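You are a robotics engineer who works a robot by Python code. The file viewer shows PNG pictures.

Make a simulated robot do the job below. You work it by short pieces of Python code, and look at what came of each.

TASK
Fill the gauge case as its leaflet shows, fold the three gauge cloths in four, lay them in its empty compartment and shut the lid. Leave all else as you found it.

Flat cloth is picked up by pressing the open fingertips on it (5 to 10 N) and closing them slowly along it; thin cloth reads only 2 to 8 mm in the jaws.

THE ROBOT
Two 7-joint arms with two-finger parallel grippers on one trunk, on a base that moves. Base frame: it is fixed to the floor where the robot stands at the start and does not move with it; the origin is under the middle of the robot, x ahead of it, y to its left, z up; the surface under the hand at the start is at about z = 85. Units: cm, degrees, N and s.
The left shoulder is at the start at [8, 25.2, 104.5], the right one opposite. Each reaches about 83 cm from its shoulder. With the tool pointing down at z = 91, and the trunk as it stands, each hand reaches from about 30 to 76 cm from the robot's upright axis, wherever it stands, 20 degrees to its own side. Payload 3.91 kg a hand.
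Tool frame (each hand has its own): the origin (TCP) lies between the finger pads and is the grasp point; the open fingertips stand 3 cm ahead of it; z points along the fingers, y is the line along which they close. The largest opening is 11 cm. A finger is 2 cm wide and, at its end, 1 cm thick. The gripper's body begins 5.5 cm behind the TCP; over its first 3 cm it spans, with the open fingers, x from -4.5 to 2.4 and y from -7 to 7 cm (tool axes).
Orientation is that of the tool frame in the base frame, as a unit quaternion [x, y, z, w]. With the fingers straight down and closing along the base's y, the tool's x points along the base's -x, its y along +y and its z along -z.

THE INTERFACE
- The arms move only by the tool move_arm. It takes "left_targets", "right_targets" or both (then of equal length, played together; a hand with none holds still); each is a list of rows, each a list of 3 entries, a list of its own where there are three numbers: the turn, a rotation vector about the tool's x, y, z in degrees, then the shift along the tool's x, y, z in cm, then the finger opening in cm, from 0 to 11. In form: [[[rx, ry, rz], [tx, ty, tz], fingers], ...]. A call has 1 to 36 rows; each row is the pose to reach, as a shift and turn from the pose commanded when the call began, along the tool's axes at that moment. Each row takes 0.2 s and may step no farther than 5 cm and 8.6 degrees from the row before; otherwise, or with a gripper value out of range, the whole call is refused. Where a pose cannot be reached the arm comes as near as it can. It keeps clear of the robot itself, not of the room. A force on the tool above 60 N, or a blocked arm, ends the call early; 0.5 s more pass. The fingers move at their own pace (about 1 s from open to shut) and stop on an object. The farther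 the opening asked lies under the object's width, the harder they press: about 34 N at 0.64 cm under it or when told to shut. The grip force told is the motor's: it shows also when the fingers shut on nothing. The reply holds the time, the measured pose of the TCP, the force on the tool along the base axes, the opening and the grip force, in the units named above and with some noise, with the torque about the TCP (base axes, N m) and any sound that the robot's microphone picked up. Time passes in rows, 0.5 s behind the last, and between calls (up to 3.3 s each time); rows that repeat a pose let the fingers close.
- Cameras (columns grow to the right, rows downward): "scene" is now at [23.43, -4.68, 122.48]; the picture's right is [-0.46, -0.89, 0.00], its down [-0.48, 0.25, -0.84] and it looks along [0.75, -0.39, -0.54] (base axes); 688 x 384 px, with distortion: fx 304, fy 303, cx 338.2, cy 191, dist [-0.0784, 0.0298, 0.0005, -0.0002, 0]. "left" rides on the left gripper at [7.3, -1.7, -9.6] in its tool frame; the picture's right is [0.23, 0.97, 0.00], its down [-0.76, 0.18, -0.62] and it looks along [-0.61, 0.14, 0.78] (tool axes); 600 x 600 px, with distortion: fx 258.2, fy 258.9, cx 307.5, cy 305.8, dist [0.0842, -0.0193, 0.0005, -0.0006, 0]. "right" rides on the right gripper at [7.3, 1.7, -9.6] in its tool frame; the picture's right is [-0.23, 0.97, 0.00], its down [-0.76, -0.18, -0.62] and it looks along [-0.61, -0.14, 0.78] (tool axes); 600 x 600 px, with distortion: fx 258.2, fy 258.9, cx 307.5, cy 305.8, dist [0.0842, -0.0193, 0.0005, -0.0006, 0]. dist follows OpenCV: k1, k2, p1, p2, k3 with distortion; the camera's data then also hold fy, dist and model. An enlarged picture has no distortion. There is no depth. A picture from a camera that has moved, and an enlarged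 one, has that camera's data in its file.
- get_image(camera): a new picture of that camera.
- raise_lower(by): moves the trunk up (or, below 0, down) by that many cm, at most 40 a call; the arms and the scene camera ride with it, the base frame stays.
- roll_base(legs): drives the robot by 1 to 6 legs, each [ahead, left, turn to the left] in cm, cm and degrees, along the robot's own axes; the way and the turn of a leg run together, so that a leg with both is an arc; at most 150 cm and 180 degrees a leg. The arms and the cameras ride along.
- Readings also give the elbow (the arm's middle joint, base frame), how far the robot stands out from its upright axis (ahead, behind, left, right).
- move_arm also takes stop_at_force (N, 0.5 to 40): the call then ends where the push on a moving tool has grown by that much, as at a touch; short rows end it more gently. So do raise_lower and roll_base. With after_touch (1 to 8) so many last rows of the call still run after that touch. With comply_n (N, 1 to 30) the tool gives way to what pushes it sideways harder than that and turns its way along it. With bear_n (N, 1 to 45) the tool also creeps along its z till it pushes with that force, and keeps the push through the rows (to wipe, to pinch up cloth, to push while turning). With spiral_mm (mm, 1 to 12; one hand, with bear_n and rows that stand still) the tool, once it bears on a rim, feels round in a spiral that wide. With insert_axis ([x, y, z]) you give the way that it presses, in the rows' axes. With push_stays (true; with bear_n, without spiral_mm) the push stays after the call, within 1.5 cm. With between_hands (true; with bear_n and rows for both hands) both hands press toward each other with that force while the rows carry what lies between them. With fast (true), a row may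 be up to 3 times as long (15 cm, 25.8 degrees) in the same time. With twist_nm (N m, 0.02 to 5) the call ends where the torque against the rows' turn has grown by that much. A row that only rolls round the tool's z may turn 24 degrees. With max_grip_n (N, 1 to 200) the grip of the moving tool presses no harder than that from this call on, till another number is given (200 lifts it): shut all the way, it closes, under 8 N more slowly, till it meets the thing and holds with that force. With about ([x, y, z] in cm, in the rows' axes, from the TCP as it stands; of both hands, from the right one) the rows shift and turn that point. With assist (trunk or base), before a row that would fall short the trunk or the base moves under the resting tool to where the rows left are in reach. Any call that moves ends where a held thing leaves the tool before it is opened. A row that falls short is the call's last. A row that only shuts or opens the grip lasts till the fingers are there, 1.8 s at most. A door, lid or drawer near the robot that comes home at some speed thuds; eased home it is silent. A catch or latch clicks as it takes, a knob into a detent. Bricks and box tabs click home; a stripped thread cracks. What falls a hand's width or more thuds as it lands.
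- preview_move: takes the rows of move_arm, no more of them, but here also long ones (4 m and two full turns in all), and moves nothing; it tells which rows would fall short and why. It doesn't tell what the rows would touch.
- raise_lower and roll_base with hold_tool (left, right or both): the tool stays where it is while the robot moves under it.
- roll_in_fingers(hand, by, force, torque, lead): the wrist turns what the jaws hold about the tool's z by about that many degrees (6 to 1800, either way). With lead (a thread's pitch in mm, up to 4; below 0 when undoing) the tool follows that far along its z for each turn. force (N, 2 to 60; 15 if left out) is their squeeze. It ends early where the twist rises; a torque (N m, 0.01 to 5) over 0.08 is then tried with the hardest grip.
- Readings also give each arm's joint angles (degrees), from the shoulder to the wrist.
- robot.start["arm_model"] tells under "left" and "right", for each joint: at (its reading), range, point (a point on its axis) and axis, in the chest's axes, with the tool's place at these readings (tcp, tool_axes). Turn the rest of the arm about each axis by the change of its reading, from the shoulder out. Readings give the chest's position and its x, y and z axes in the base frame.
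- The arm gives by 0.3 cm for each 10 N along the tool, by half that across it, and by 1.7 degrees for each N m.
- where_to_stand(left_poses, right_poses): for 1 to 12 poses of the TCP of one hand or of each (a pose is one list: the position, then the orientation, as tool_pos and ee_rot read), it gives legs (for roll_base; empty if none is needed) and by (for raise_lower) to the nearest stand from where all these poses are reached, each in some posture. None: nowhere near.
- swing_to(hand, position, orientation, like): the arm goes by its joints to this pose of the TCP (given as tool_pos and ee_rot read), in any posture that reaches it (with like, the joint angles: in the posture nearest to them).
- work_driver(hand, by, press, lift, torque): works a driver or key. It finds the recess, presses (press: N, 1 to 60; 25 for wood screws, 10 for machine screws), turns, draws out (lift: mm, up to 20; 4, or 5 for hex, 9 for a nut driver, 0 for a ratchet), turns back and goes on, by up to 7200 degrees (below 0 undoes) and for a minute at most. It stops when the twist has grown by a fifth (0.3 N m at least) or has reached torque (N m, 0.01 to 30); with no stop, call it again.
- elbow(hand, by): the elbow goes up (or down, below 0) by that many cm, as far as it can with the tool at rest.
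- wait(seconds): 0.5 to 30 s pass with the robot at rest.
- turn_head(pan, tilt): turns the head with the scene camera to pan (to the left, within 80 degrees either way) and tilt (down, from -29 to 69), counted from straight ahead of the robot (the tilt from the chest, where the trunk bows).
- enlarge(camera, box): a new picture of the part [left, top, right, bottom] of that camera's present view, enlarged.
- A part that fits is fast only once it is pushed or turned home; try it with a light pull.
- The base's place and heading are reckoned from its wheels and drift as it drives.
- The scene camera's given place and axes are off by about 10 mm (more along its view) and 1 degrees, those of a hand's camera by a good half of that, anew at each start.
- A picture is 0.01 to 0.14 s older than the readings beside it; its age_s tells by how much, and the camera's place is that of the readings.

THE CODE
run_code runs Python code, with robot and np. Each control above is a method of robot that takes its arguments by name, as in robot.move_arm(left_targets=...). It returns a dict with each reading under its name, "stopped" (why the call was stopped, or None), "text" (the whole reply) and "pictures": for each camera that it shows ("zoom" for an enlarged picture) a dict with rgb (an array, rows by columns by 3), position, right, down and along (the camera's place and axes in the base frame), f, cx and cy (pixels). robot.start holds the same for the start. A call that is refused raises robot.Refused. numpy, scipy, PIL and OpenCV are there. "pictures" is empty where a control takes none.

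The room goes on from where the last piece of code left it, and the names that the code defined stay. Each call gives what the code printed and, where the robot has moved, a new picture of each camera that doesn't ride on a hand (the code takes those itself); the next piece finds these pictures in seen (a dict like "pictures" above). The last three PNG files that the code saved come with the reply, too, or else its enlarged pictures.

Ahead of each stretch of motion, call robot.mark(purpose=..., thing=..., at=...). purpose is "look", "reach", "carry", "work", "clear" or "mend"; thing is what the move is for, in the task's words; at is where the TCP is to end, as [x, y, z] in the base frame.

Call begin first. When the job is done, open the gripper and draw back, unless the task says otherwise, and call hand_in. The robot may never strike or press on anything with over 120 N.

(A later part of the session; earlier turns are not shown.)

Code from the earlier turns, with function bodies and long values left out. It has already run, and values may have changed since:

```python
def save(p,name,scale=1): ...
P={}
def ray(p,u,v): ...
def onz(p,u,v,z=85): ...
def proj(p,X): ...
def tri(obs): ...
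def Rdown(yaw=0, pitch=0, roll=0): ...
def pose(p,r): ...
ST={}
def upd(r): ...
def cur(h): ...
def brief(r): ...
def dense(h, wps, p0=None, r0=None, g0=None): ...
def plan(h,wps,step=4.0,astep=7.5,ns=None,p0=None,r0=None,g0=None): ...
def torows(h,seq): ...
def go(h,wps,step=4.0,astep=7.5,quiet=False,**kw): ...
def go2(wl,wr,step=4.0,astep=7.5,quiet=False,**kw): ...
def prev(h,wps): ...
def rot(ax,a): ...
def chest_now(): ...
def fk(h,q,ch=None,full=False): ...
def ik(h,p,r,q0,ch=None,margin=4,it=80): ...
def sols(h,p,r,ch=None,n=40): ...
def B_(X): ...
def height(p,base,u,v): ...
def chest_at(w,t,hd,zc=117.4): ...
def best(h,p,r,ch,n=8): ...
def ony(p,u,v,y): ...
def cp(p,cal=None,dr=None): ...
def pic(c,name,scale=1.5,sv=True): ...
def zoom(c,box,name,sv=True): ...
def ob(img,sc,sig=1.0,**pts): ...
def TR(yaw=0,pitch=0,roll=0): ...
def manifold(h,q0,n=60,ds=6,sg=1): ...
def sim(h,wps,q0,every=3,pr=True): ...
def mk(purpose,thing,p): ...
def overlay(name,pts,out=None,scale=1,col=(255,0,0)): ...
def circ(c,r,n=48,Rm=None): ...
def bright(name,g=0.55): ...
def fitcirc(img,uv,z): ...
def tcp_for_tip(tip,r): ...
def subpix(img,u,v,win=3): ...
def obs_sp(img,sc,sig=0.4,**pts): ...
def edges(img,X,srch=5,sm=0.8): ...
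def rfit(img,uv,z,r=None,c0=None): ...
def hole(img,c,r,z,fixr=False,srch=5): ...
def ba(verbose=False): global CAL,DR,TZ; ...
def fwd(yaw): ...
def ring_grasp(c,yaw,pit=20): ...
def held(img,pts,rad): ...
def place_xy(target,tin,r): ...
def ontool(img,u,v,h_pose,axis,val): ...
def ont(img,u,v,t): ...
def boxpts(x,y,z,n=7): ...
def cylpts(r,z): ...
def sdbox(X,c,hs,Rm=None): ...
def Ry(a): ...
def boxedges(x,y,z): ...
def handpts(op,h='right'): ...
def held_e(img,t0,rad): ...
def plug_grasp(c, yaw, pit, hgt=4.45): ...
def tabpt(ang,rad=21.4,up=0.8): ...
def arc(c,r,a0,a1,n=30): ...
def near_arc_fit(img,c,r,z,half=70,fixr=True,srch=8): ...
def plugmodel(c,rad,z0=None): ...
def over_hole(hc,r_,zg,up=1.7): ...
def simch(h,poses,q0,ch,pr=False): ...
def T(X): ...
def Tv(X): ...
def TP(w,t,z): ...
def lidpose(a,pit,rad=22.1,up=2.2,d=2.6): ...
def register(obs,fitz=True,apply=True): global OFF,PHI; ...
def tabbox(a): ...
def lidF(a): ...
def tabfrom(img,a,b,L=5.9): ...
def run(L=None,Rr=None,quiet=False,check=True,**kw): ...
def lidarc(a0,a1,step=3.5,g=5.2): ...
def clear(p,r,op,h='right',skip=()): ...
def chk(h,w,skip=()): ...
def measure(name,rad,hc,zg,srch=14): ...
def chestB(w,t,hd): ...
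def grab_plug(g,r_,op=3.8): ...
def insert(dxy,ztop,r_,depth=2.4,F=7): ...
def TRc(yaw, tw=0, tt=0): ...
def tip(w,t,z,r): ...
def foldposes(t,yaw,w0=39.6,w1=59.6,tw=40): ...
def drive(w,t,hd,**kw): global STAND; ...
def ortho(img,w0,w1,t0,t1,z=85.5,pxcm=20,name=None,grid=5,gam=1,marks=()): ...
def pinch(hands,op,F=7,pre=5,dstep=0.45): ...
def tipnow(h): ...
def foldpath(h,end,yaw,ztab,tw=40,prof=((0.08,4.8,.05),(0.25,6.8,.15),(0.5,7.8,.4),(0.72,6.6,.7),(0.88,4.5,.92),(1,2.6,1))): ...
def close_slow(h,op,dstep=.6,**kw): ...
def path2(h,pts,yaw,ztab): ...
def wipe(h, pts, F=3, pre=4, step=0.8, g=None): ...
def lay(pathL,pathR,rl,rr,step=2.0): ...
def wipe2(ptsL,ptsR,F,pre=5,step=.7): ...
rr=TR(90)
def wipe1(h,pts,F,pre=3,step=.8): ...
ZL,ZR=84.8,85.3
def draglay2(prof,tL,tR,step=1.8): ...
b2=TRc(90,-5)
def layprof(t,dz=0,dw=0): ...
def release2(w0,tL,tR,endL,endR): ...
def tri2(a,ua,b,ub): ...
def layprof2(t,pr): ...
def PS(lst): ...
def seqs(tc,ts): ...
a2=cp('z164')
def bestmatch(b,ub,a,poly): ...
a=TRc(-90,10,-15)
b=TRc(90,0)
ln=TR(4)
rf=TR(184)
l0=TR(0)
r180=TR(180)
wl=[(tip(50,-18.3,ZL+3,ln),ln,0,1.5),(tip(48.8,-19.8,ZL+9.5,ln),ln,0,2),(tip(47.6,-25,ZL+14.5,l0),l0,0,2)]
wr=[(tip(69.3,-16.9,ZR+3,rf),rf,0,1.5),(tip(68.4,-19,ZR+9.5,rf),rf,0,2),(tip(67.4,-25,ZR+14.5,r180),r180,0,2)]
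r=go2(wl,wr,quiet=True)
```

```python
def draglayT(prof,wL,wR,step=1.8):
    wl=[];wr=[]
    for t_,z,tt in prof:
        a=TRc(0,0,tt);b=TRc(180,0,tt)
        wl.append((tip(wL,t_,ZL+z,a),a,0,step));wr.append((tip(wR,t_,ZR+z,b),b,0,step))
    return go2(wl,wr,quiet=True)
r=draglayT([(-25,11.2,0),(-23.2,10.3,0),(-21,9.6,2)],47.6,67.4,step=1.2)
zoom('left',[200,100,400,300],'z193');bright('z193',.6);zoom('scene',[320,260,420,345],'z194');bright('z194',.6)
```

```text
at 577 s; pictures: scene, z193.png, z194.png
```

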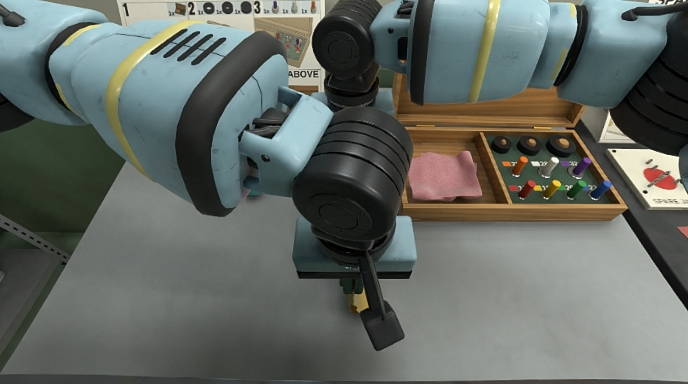

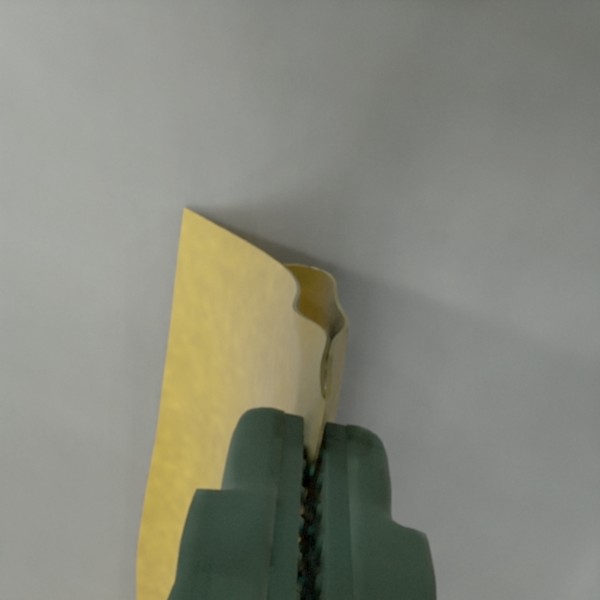

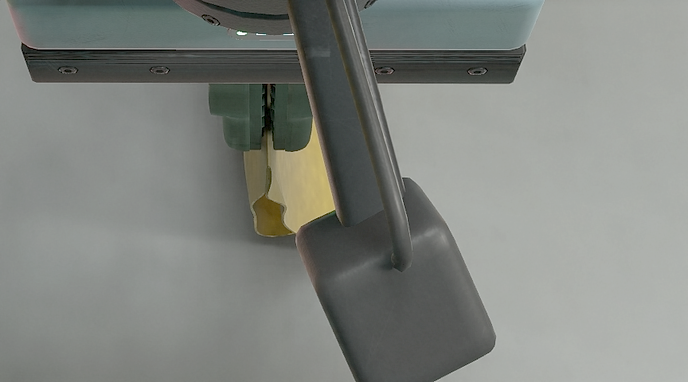

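```python
r=draglayT([(-17.5,6.6,6),(-14,3.3,10),(-10.6,1.4,14)],47.6,67.4)
print(r['left_gripper_width'],r['right_gripper_width'])
mk('clear','yellow gauge cloth',tip(60,-28,ZR+9,rr))
a=TRc(0,0,12);b=TRc(180,0,12);a2=TRc(0,0,6);b2=TRc(180,0,6)
wl=[(tip(47.6,-10.3,ZL+1.4,a),a,1.2,.3),(tip(47.6,-9.7,ZL+1.6,a2),a2,2.4,.4),(tip(47.6,-9.5,ZL+5,l0),l0,2.8,2),(tip(55,-2,ZL+9,TRc(-80,0,8)),TRc(-80,0,8),6,3)]
wr=[(tip(67.4,-10.3,ZR+1.4,b),b,1.2,.3),(tip(67.4,-9.7,ZR+1.6,b2),b2,2.4,.4),(tip(67.4,-9.7,ZR+5,r180),r180,2.8,2),(tip(59,-30,ZR+9,TRc(100,0,-8)),TRc(100,0,-8),6,3)]
r=go2(wl,wr,quiet=True)
zoom('scene',[255,170,425,345],'z195');bright('z195',.75);ortho('z195',42,74,-30,-2,z=85.55,pxcm=30,gam=.8,grid=2)
```

```text
Traceback (most recent call last):
  File "code242", line 1, in <module>
    r=draglayT([(-17.5,6.6,6),(-14,3.3,10),(-10.6,1.4,14)],47.6,67.4)
  File "code241", line 6, in draglayT
    return go2(wl,wr,quiet=True)
  File "code5", line 66, in go2
    return run(plan('left',wl,ns=ns)[0],plan('right',wr,ns=ns)[0],quiet=quiet,**kw)
  File "code88", line 12, in run
    if 'every row is in reach' not in t: raise RuntimeError(t)
                                         ^^^^^^^^^^^^^^^^^^^^^
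RuntimeError: right hand would fall short: row 9 (row 9: the arm would meet the robot's body; short by 1.0 cm and 1.0 degrees; the last pose is in reach with the trunk moved by -10.0 cm; with assist the robot looks for a place from which the rows are in reach)
at 577 s; pictures: scene
```

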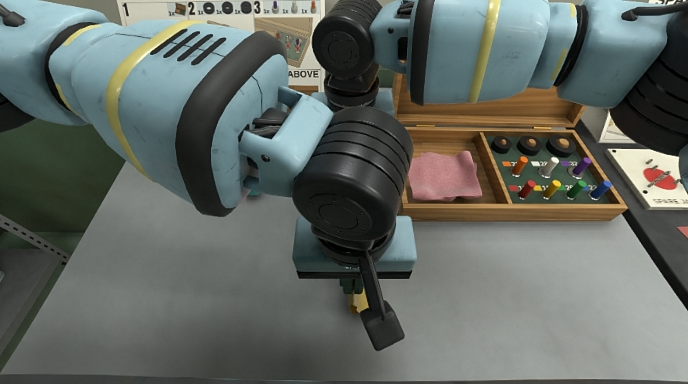

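```python
prof=[(-17.6,6.6,5),(-14.2,3.3,8),(-11.2,1.4,10)]
wl=[(tip(47.6,t_,ZL+z,TRc(0,0,tt)),TRc(0,0,tt),0,1.8) for t_,z,tt in prof];wr=[(tip(67.4,t_,ZR+z,r180),r180,0,1.8) for t_,z,tt in prof]
r=go2(wl,wr,quiet=True)
print(r['left_gripper_width'],r['right_gripper_width'])
mk('clear','yellow gauge cloth',tip(60,-28,ZR+9,rr))
a=TRc(0,0,9);b=r180;a2=TRc(0,0,5);b2=r180
wl=[(tip(47.6,-10.9,ZL+1.4,a),a,1.2,.3),(tip(47.6,-10.3,ZL+1.6,a2),a2,2.4,.4),(tip(47.6,-10.1,ZL+5,l0),l0,2.8,2),(tip(55,-2,ZL+9,TRc(-80,0,8)),TRc(-80,0,8),6,3)]
wr=[(tip(67.4,-10.9,ZR+1.4,b),b,1.2,.3),(tip(67.4,-10.3,ZR+1.6,b2),b2,2.4,.4),(tip(67.4,-10.4,ZR+5,r180),r180,2.8,2),(tip(59,-30,ZR+9,TRc(100,0,-8)),TRc(100,0,-8),6,3)]
r=go2(wl,wr,quiet=True)
zoom('scene',[255,170,425,345],'z195');bright('z195',.75);ortho('z195',42,74,-30,-2,z=85.55,pxcm=30,gam=.8,grid=2)
```

```text
0.2 0.2
at 583 s; pictures: scene, z195.png, o_z195.png
```

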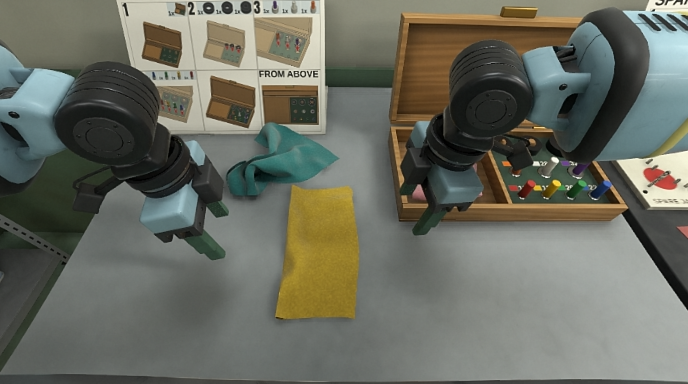

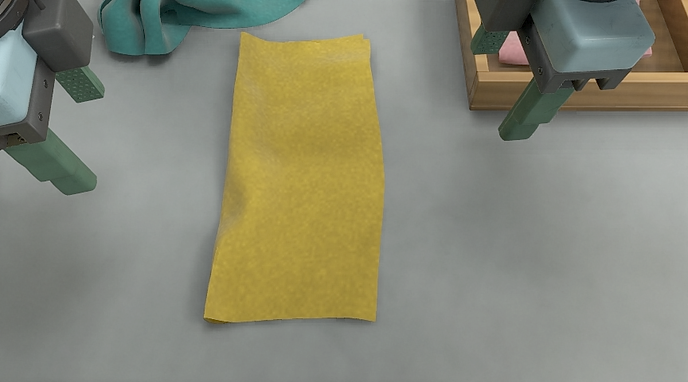

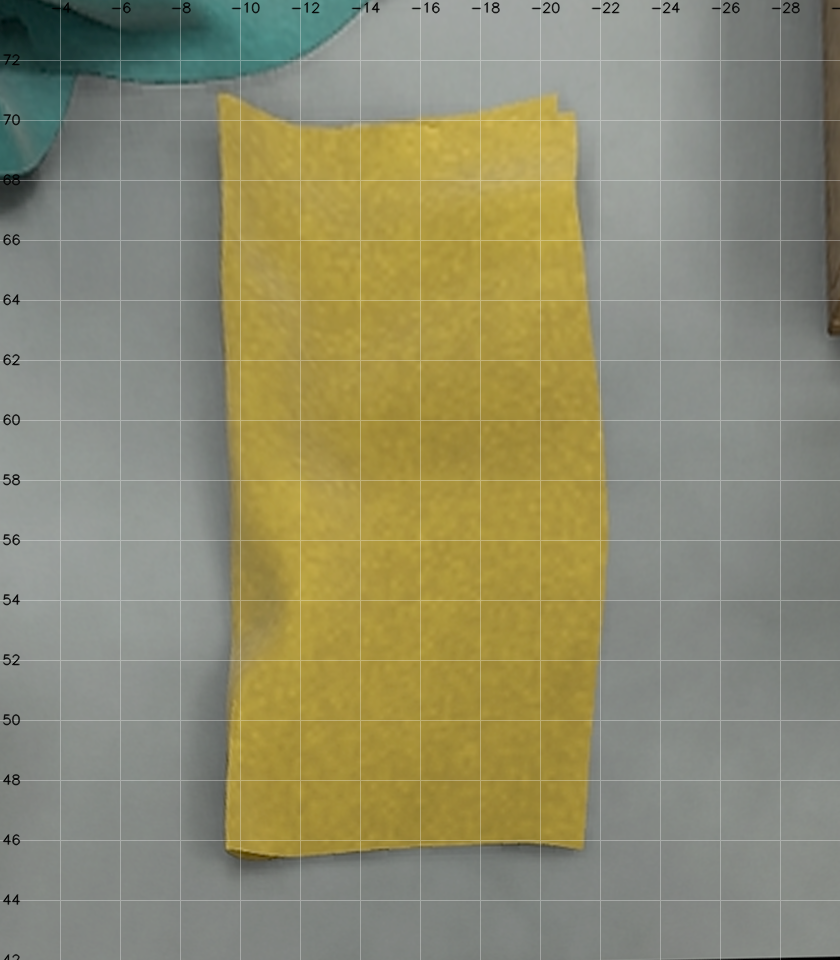

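```python
for tilt in (8,10,12,14,16,18,22):
    a=TRc(-90,0,tilt);b=TRc(90,0,-tilt)
    wl=[(tip(57.6,-11.8,ZL+3,a),a,6.5,3),(tip(57.6,-11.8,ZL+.3,a),a,6.5,3)];wr=[(tip(58,-19.9,ZR+3,b),b,6.5,3),(tip(58,-19.9,ZR+.3,b),b,6.5,3)]
    _,c1=plan('left',wl);_,c2=plan('right',wr);ns=[max(x,y) for x,y in zip(c1,c2)]
    print(tilt,robot.preview_move(left_targets=torows('left',plan('left',wl,ns=ns)[0]),right_targets=torows('right',plan('right',wr,ns=ns)[0]))['text'][:260])
```

```text
8 every row is in reach
10 every row is in reach
12 every row is in reach
14 every row is in reach
16 every row is in reach
18 every row is in reach
22 every row is in reach
at 583 s; pictures: scene
```

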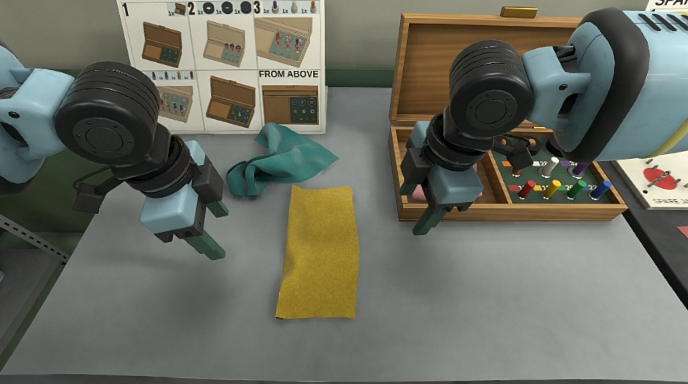

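```python
# box extent: scene picture with the left hand vertical
p=cp('z102');tp,tr=P['l102']['tool']
for u in [(283,128),(283,58),(243,128),(243,55),(238,178),(141,172)]:
    o,d=ray(p,*u);o2=tr.inv().apply(o-tp);d2=tr.inv().apply(d)
    print(u,[np.round(o2+d2*(y-o2[1])/d2[1],1).tolist() for y in(-7,-3,-2,0,2)])
```

```text
(283, 128) [[-5.9, -7.0, -16.2], [-4.8, -3.0, -9.0], [-4.6, -2.0, -7.1], [-4.1, 0.0, -3.5], [-3.5, 2.0, 0.1]]
(283, 58) [[-6.5, -7.0, -21.8], [-5.5, -3.0, -15.9], [-5.3, -2.0, -14.5], [-4.9, 0.0, -11.5], [-4.4, 2.0, -8.6]]
(243, 128) [[-4.1, -7.0, -16.2], [-2.6, -3.0, -8.9], [-2.2, -2.0, -7.0], [-1.4, 0.0, -3.4], [-0.7, 2.0, 0.3]]
(243, 55) [[-5.0, -7.0, -21.9], [-3.7, -3.0, -16.1], [-3.3, -2.0, -14.7], [-2.7, 0.0, -11.8], [-2.0, 2.0, -8.9]]
(238, 178) [[-3.0, -7.0, -10.8], [-1.2, -3.0, -2.1], [-0.8, -2.0, 0.1], [0.1, 0.0, 4.4], [1.0, 2.0, 8.8]]
(141, 172) [[1.8, -7.0, -11.3], [4.9, -3.0, -2.7], [5.7, -2.0, -0.6], [7.2, 0.0, 3.7], [8.7, 2.0, 8.0]]
at 583 s; pictures: none, as the robot has not moved
```

```python
la=TRc(-90,0,8);ra=TRc(90,0,-8)
mk('reach','yellow gauge cloth',tip(58,-19.9,ZR+.8,ra))
r=go2([(tip(57.6,-10.5,ZL+5.5,la),la,6.5,3),(tip(57.6,-11.6,ZL+2.8,la),la,6.5,1.5)],[(tip(58,-21.2,ZR+5.5,ra),ra,6.5,3),(tip(58,-20.1,ZR+2.8,ra),ra,6.5,1.5)],quiet=True)
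print(tipnow('left'),tipnow('right'),r['left_contact_force'],r['right_contact_force'])
pic('left','l196',sv=False);pic('right','r196',sv=False)
ortho('l196',42,74,-24,-4,z=85.15,pxcm=26,gam=.8,grid=2,marks=[tipnow('left')])
ortho('r196',42,74,-28,-8,z=85.55,pxcm=26,gam=.8,grid=2,marks=[tipnow('right')])
```

```text
[ 57.66 -11.69  87.57] [ 58.03 -20.08  88.04] [0.6, 0.0, -0.4] [0.7, -0.5, 0.2]
at 585 s; pictures: scene, o_l196.png, o_r196.png
```

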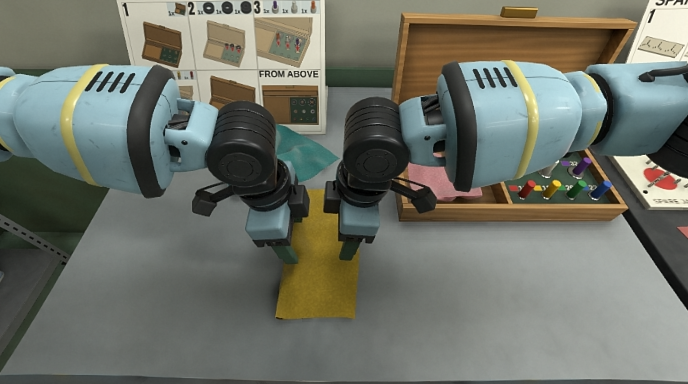

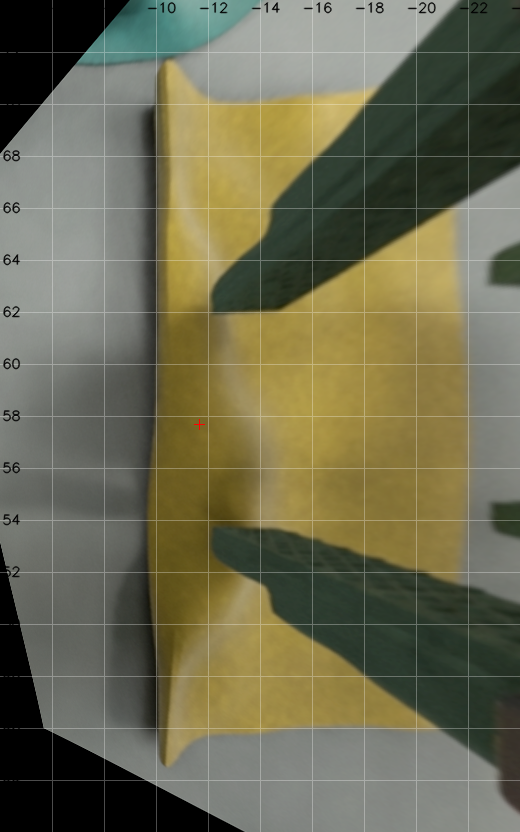

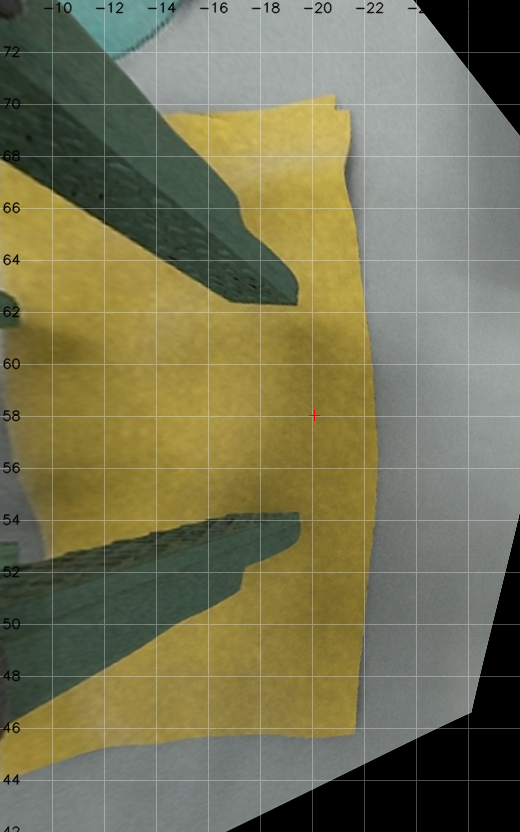

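```python
r=go2([(tip(57.95,-11.8,ZL+1.0,la),la,6.5,1.2)],[(tip(57.95,-20.2,ZR+.9,ra),ra,6.5,1.2)],quiet=True)
r=pinch(['left','right'],6.5,F=9,pre=5,dstep=.5)
pic('left','l197');pic('right','r197');zoom('scene',[255,190,395,330],'z197')
```

```text
left tip [ 57.89 -12.01  85.  ] w 0.61 g 9.5 F [0.1, -1.0, 8.1]
right tip [ 57.96 -19.93  85.48] w 0.86 g 22.8 F [0.3, 0.6, 9.8]
None ['stops so far: 1']
at 597 s; pictures: scene, l197.png, r197.png, z197.png
```

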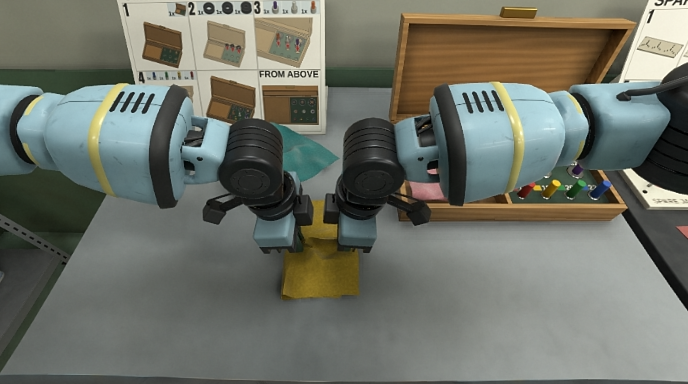

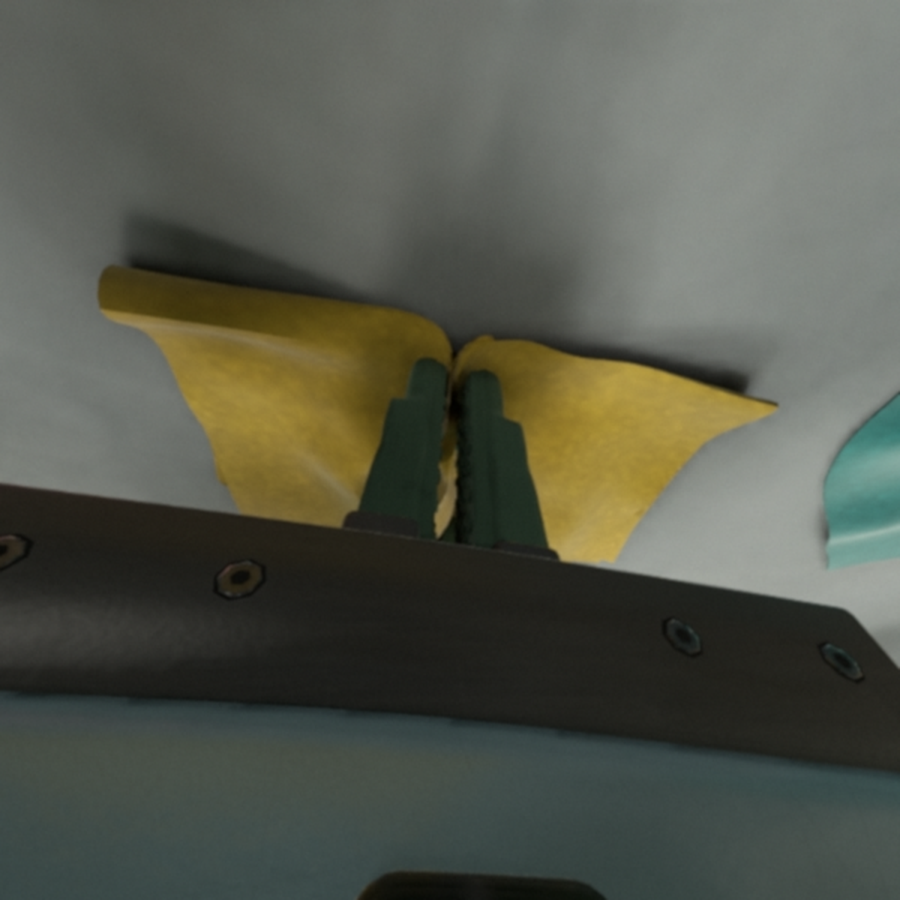

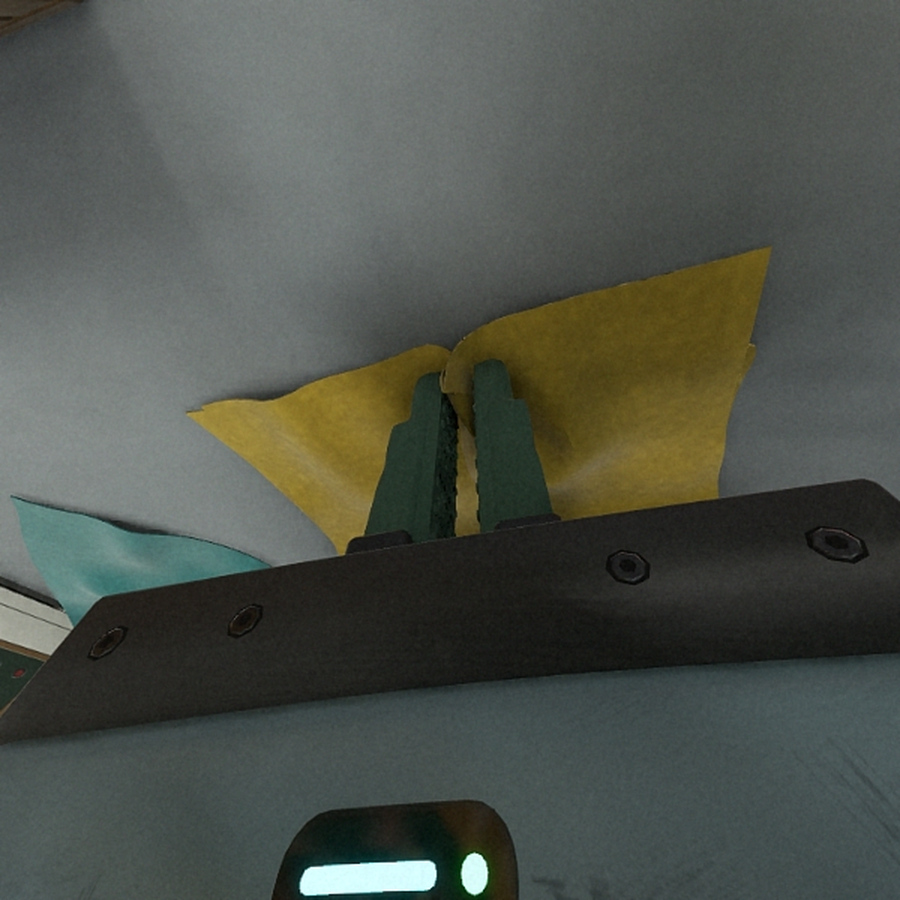

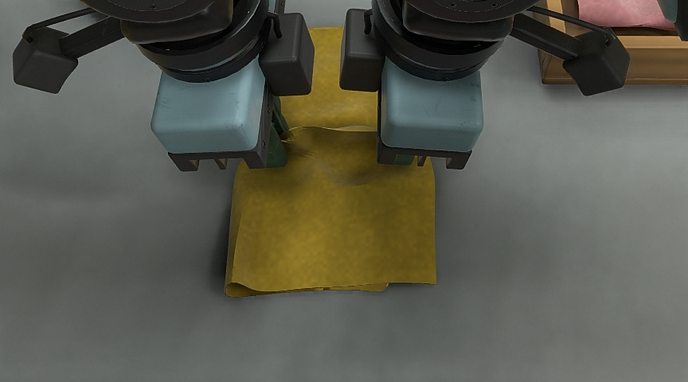

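```python
mk('carry','yellow gauge cloth',tip(58,-20,ZR+13,ra))
r=lay([(57.9,-12.0,ZL+.6)],[(57.95,-19.95,ZR+.55)],la,ra,step=.15);print(r['left_gripper_width'],r['right_gripper_width'],r['left_grip_force'],r['right_grip_force'])
r=lay([(57.9,-12.0,ZL+4)],[(57.95,-19.95,ZR+4)],la,ra,step=.8);print(r['left_gripper_width'],r['right_gripper_width'],r['left_grip_force'],r['right_grip_force'])
zoom('left',[205,150,405,350],'z198');bright('z198',.65);zoom('right',[205,150,405,350],'z199');bright('z199',.65)
```

```text
0.59 0.86 9.4 22.4
0.27 0.85 34.2 22.4
at 599 s; pictures: scene, z198.png, z199.png
```

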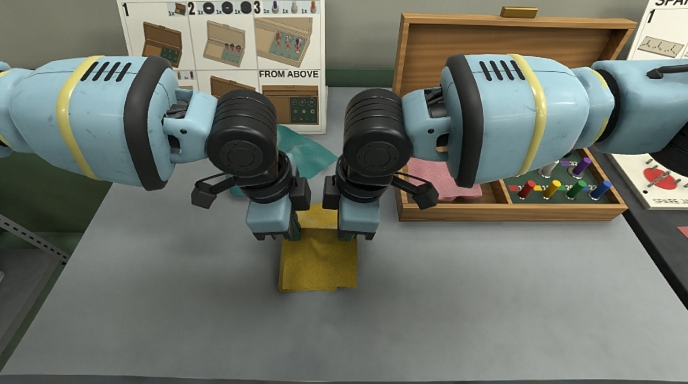

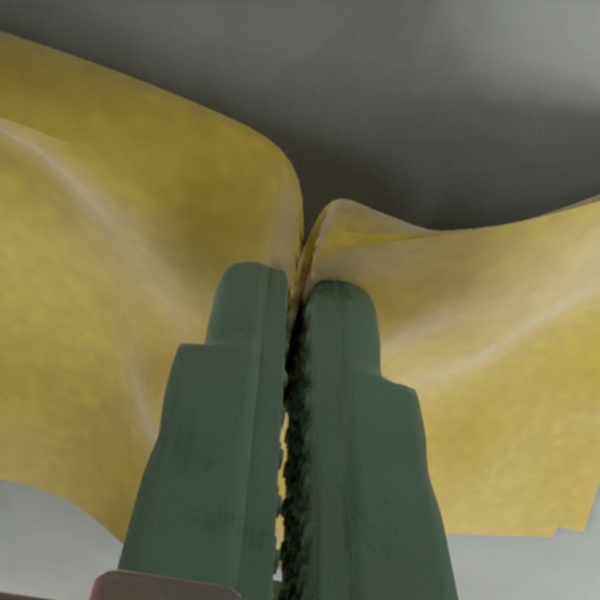

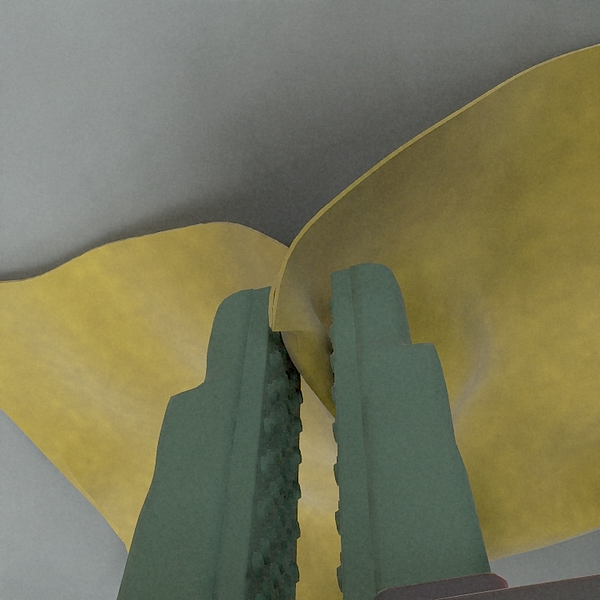

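```python
la1=TRc(-90,-6,8);ra1=TRc(90,-6,-8)
wl=[(tip(57.9,-12.0,ZL+11,la),la,0,1.5),(tip(60,-18,ZL+16.5,la1),la1,0,1.8)]
wr=[(tip(57.95,-19.95,ZR+11,ra),ra,0,1.5),(tip(60.05,-25.95,ZR+16.5,ra1),ra1,0,1.8)]
r=go2(wl,wr,quiet=True);print(r['left_gripper_width'],r['right_gripper_width'])
zoom('left',[205,110,405,310],'z200');bright('z200',.65);zoom('right',[205,110,405,310],'z201');bright('z201',.65);zoom('scene',[290,130,420,240],'z202');bright('z202',.65)
```

```text
0.27 0.85
at 602 s; pictures: scene, z200.png, z201.png, z202.png
```

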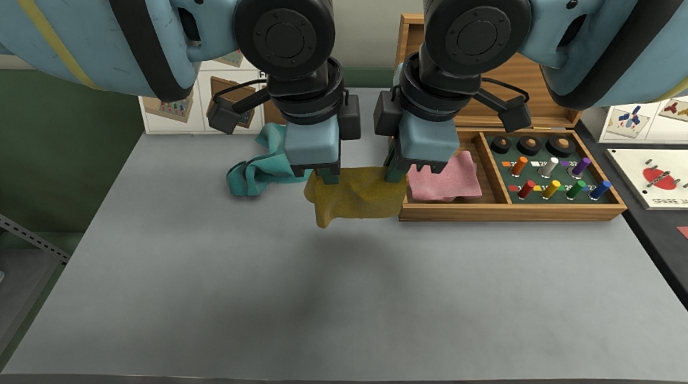

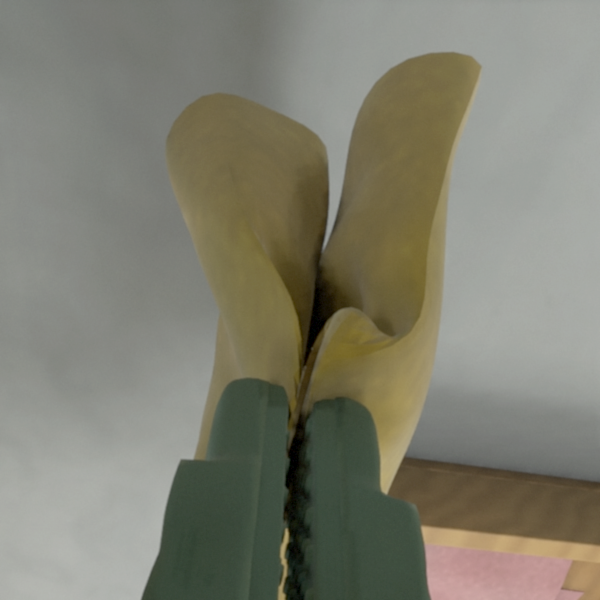

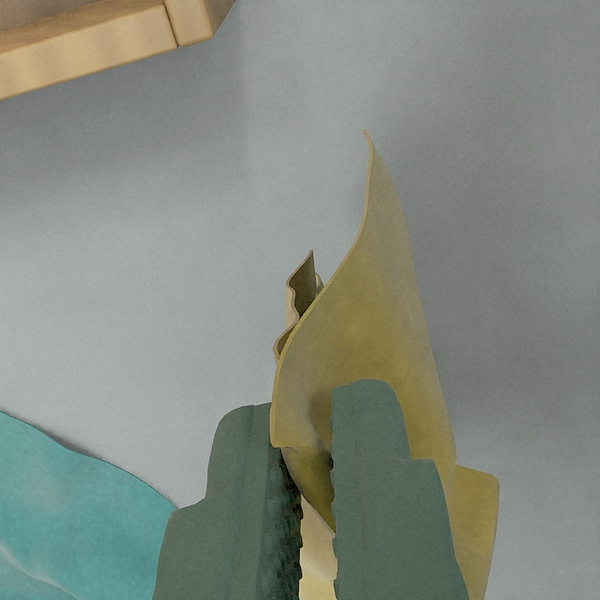

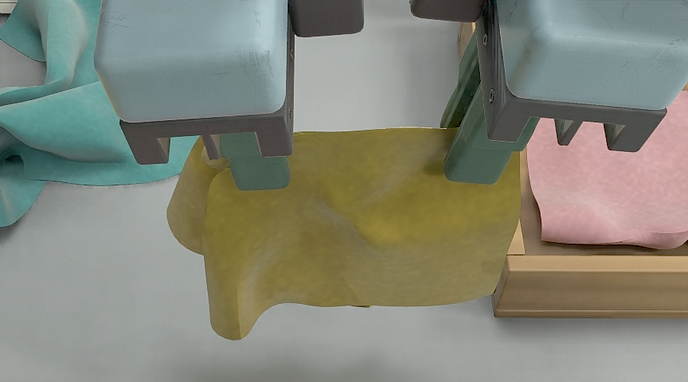

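```python
a=cp('z202');b=cp('z201');c=cp('z200')
print('near corner',tri2(a,(492,296),b,(366,131)))
for u in [(311,251),(318,275)]: print([T(onz(b,*u,z+.17)).round(1).tolist() for z in(91.5,92.5,93.5)])
print('near tube',tri2(a,(232,338),c,(172,135)),'far tube',tri2(a,(172,232),c,(470,58)))
print(tipnow('left'),tipnow('right'))
def lay2(tc,pr,half=3.98):
    wl=[];wr=[]
    for w_,dt,z,tw,s in pr:
        a=TRc(-90,tw,8);b=TRc(90,tw,-8)
        wl.append((tip(w_,tc+dt+half,z-.5,a),a,0,s));wr.append((tip(w_,tc+dt-half,z,b),b,0,s))
    return wl,wr
PR=[(70,6,102.2,-16,3),(78.3,0,100.3,-25,3),(80.2,0,97.3,-28,1.8),(79.0,0,95.2,-30,1.5),(76.4,0,92.9,-34,1.5),(73.4,0,90.8,-38,1.5),(70.4,0,89.3,-42,1.3)]
wl,wr=lay2(-40,PR)
_,c1=plan('left',wl);_,c2=plan('right',wr);ns=[max(x,y) for x,y in zip(c1,c2)];print(sum(ns))
print(robot.preview_move(left_targets=torows('left',plan('left',wl,ns=ns)[0]),right_targets=torows('right',plan('right',wr,ns=ns)[0]))['text'])
```

```text
near corner (array([ 59. , -27.9,  93.5]), np.float64(0.12))
[[61.1, -24.6, 91.5], [61.0, -25.1, 92.5], [60.8, -25.5, 93.5]]
[[61.1, -23.9, 91.5], [60.9, -24.4, 92.5], [60.7, -24.9, 93.5]]
near tube (array([ 57.3, -16.4,  92.4]), np.float64(0.12)) far tube (array([ 63.4, -13.4,  92.3]), np.float64(0.66))
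[ 59.99 -18.03 101.32] [ 60.05 -25.96 101.87]
23
left hand would fall short: row 10, 11, 12, 13 (row 10: the arm would meet the robot's body; short by 1.7 cm and 1.0 degrees; the last pose is in reach with the trunk moved by 5.0 cm; with assist the robot looks for a place from which the rows are in reach)
at 602 s; pictures: scene
```

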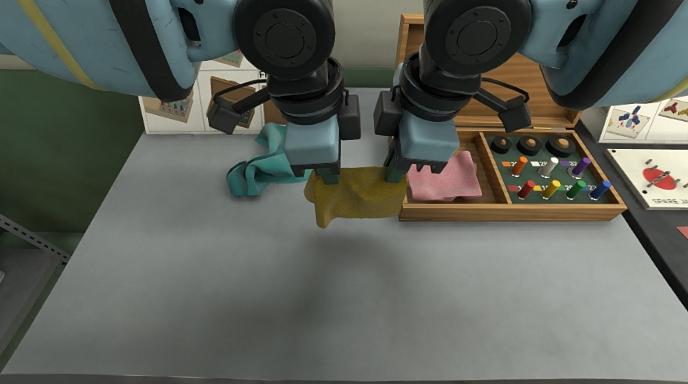

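```python
for sh in (4,7,10,13):
    wl,wr=lay2(-40+sh,[(w_,(0 if i==0 else dt),z,tw,s) for i,(w_,dt,z,tw,s) in enumerate(PR)]+[(66,0,93,-42,2),(63,0,98,-25,3)])
    _,c1=plan('left',wl);_,c2=plan('right',wr);ns=[max(x,y) for x,y in zip(c1,c2)]
    print(sh,sum(ns),robot.preview_move(left_targets=torows('left',plan('left',wl,ns=ns)[0]),right_targets=torows('right',plan('right',wr,ns=ns)[0]))['text'][:200])
```

```text
4 28 every row is in reach
7 27 every row is in reach
10 27 every row is in reach
13 26 every row is in reach
at 602 s; pictures: scene
```

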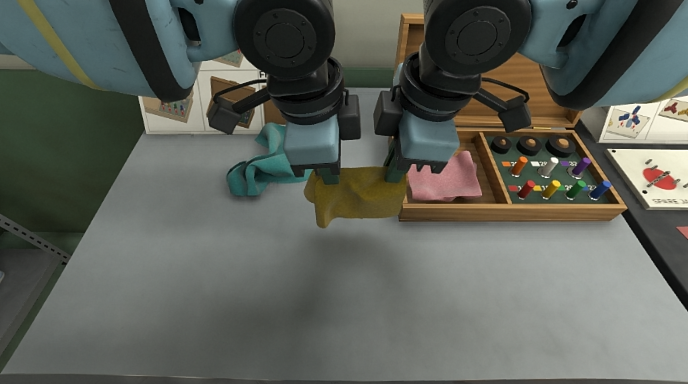

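```python
wl,wr=lay2(-40.8,PR)
mk('carry','yellow gauge cloth',wr[-1][0])
drive(16,-26.3,0.6)
print(ST['left_gripper_width'],ST['right_gripper_width'])
r=go2(wl[:3],wr[:3],quiet=True);print(r['left_gripper_width'],r['right_gripper_width'],tipnow('left'),tipnow('right'))
zoom('scene',[350,70,490,230],'z203');bright('z203',.7);pic('left','l203');bright('l203',.7);pic('right','r203');bright('r203',.7)
```

```text
None base [ 15.8  -26.33] 0.5 L [ 59.63 -23.77 104.26] R [ 59.64 -32.51 104.82] []
0.27 0.85
0.25 0.81 [ 80.19 -36.94  96.81] [ 80.16 -44.87  97.27]
at 607 s; pictures: scene, z203.png, l203.png, r203.png
```

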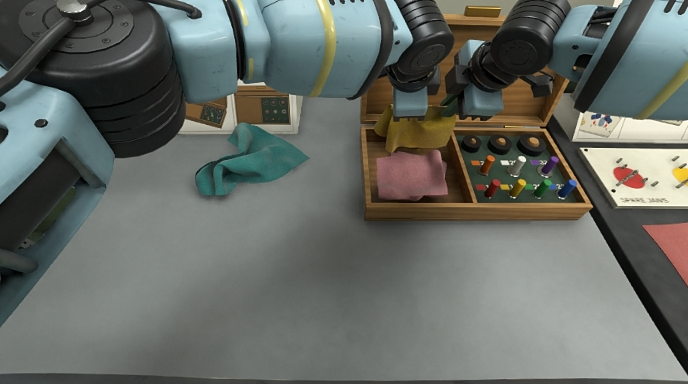

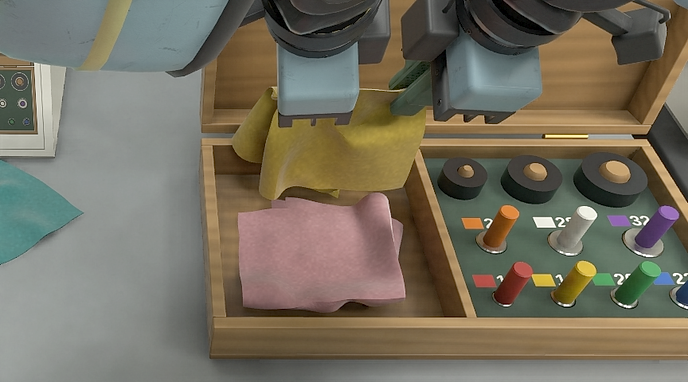

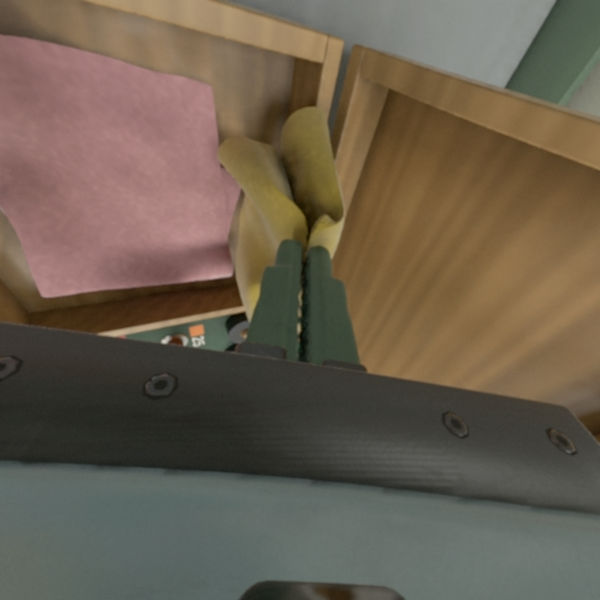

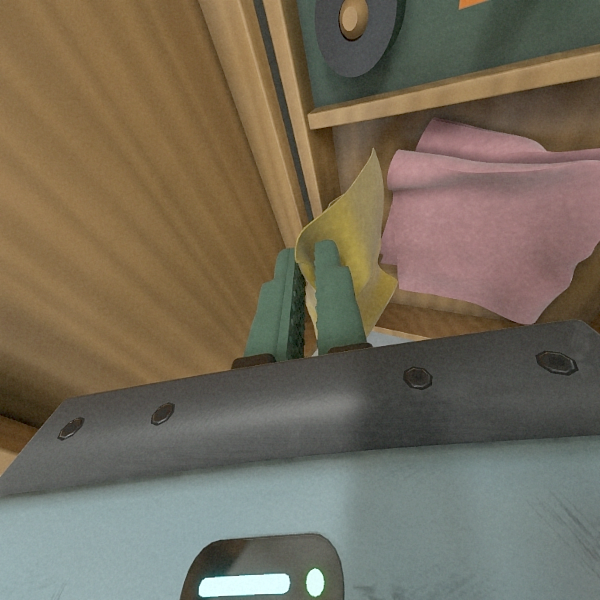

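```python
PR2=[(79.0,0,95.4,-30,1.5),(76.4,0,93.1,-34,1.5),(73.4,0,91.2,-39,1.5),(70.2,0,89.9,-44,1.3)]
wl,wr=lay2(-40.8,PR2)
r=go2(wl,wr,quiet=True);print(r['left_gripper_width'],r['right_gripper_width'],r['left_contact_force'],r['right_contact_force'])
zoom('left',[170,100,410,340],'z204');bright('z204',.7);zoom('right',[170,100,410,340],'z205');bright('z205',.7);zoom('scene',[360,110,480,220],'z206');bright('z206',.7)
```

```text
0.25 0.77 [1.0, 0.4, 0.2] [0.1, -0.7, 0.0]
at 610 s; pictures: scene, z204.png, z205.png, z206.png
```

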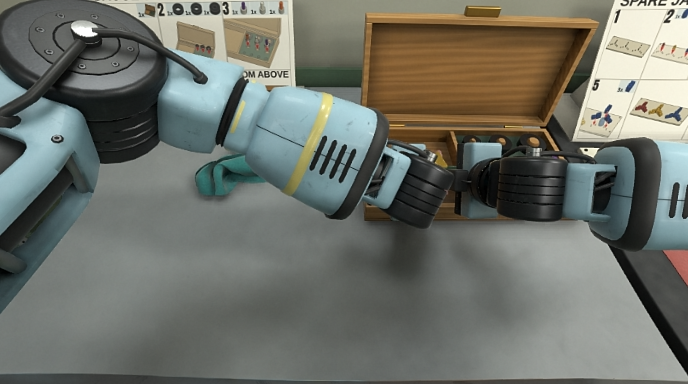

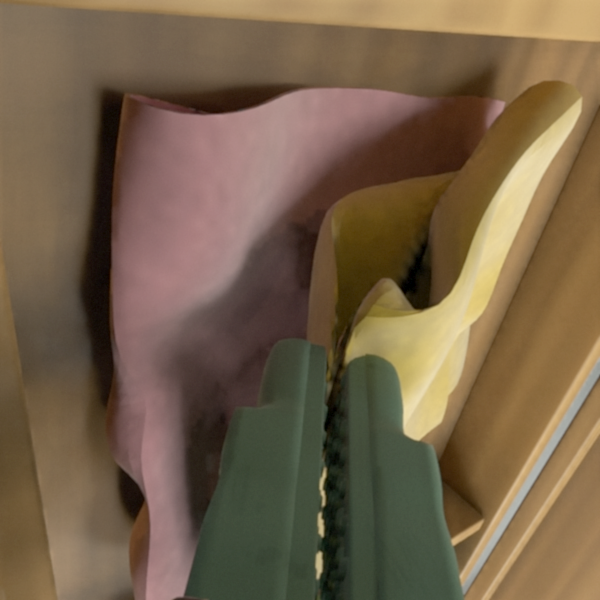

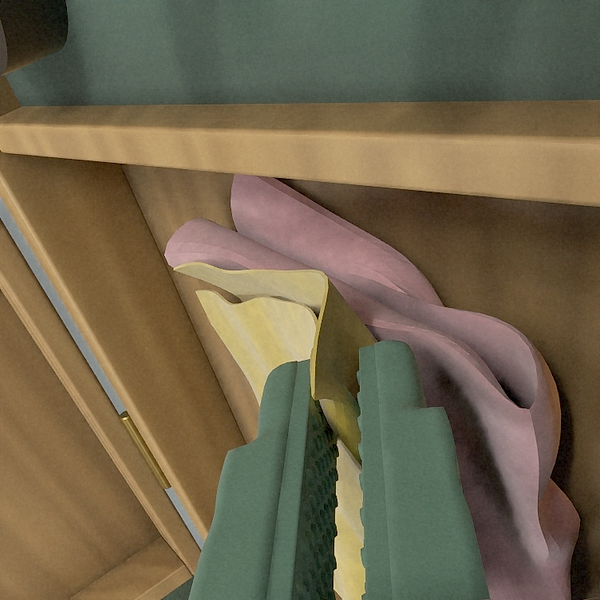

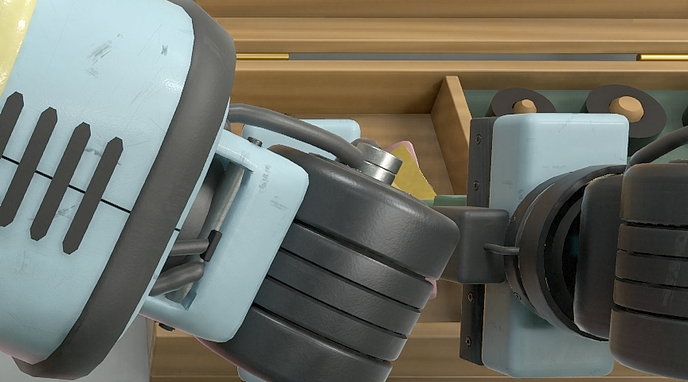

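```python
def out2(tc,w0,z0,tw,endL,endR):
    wl=[];wr=[]
    for dw,dz,hf,t_,g,s in [(-.05,.1,3.98,tw,1.7,.05),(-3.2,3.5,4.6,tw,1.8,1.2),(-5.2,7,6,tw+12,2.4,2.5)]:
        a=TRc(-90,t_,8);b=TRc(90,t_,-8)
        wl.append((tip(w0+dw,tc+hf,z0+dz-.5,a),a,g,s));wr.append((tip(w0+dw,tc-hf,z0+dz,b),b,g,s))
    a=TRc(-90,-10,4);b=TRc(90,-15,0)
    wl.append((tip(*endL,a),a,3.8,3));wr.append((tip(*endR,b),b,3.8,3))
    return go2(wl,wr,quiet=True)
mk('clear','yellow gauge cloth',tip(63,-48,100,rr))
r=out2(-40.8,70.2,89.9,-44,(67,-21,98),(63,-47,100))
zoom('scene',[355,120,475,225],'z207');bright('z207',.7);zoom('right',[150,130,400,360],'z208');bright('z208',.7)
ortho('z207',60,86,-52,-28,z=87.2,pxcm=34,gam=.7,grid=2)
```

```text
at 613 s; pictures: scene, z207.png, z208.png, o_z207.png
```

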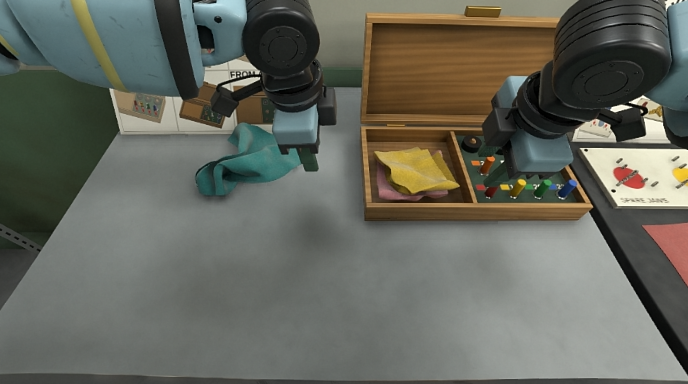

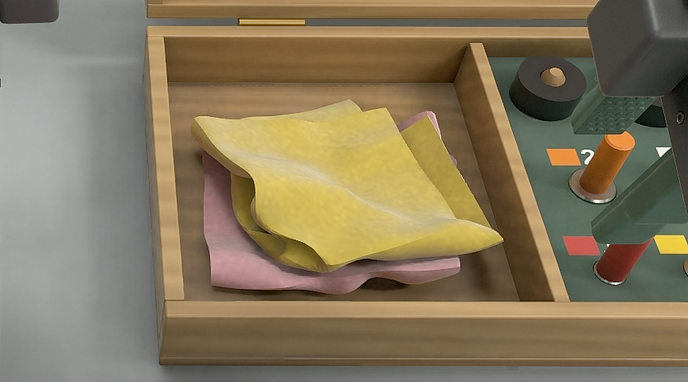

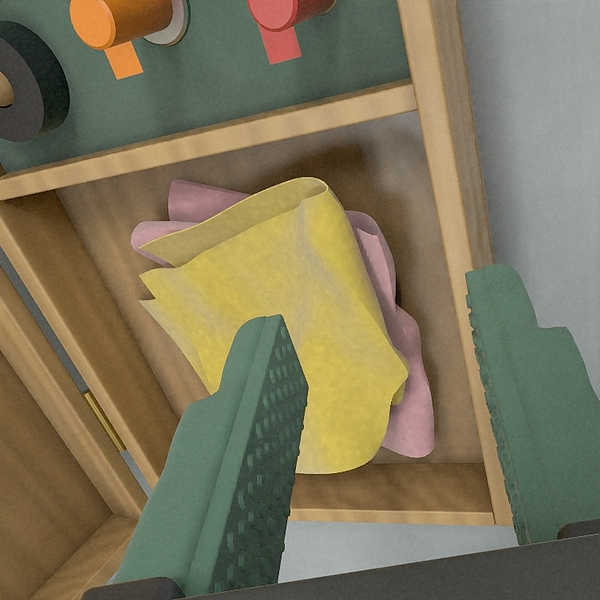

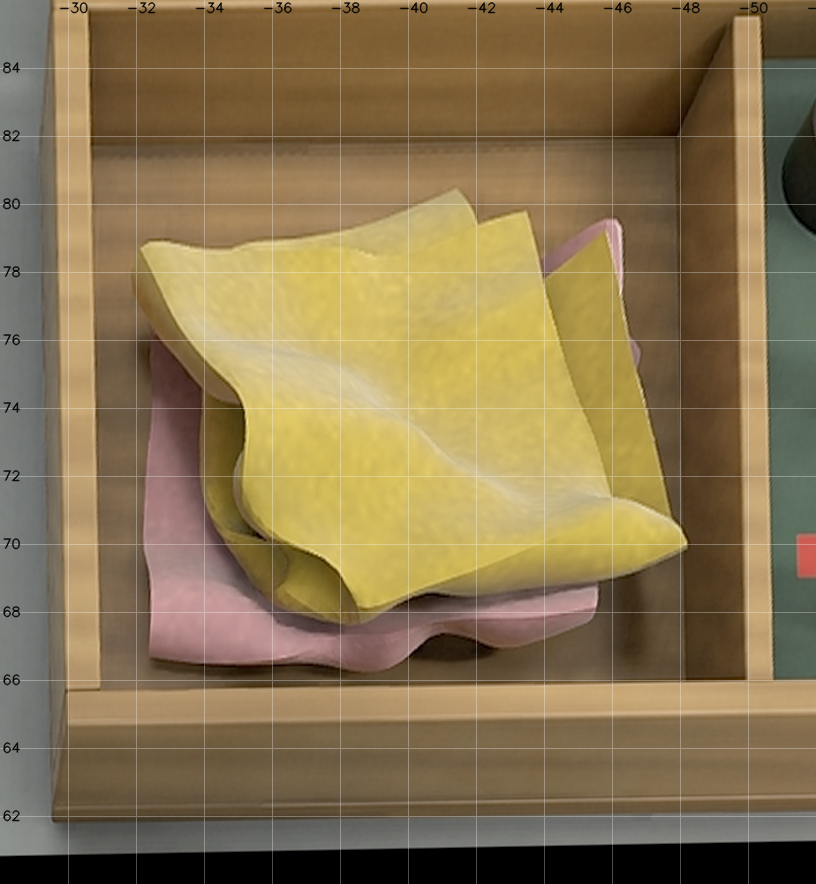

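```python
a=cp('z207');b=cp('z208')
cs=[tri2(a,(352,99),b,(138,301)),tri2(a,(386,108),b,(140,276)),tri2(a,(426,116),b,(139,248))]
print(cs);print(np.linalg.norm(cs[0][0]-cs[2][0]))
print('fold right',tri2(a,(503,240),b,(322,181)),'fold left',tri2(a,(328,266),b,(390,397)))
```

```text
[(array([ 81. , -41.8,  86.5]), np.float64(0.12)), (array([ 79.5, -43.4,  87.3]), np.float64(0.16)), (array([ 77.8, -45.2,  88.4]), np.float64(0.11))]
5.0408332644514315
fold right (array([ 68. , -47.1,  89.5]), np.float64(0.21)) fold left (array([ 66.9, -37.9,  89.6]), np.float64(1.08))
at 613 s; pictures: none, as the robot has not moved
```

```python
zoom('scene',[190,115,320,205],'z209');bright('z209',.7)
ortho('z209',64,92,-24,8,z=85.5,pxcm=30,gam=.7,grid=2)
ortho('l126',64,92,-24,8,z=85.05,pxcm=30,gam=.7,grid=2)
```

```text
at 613 s; pictures: z209.png, o_z209.png, o_l126.png
```

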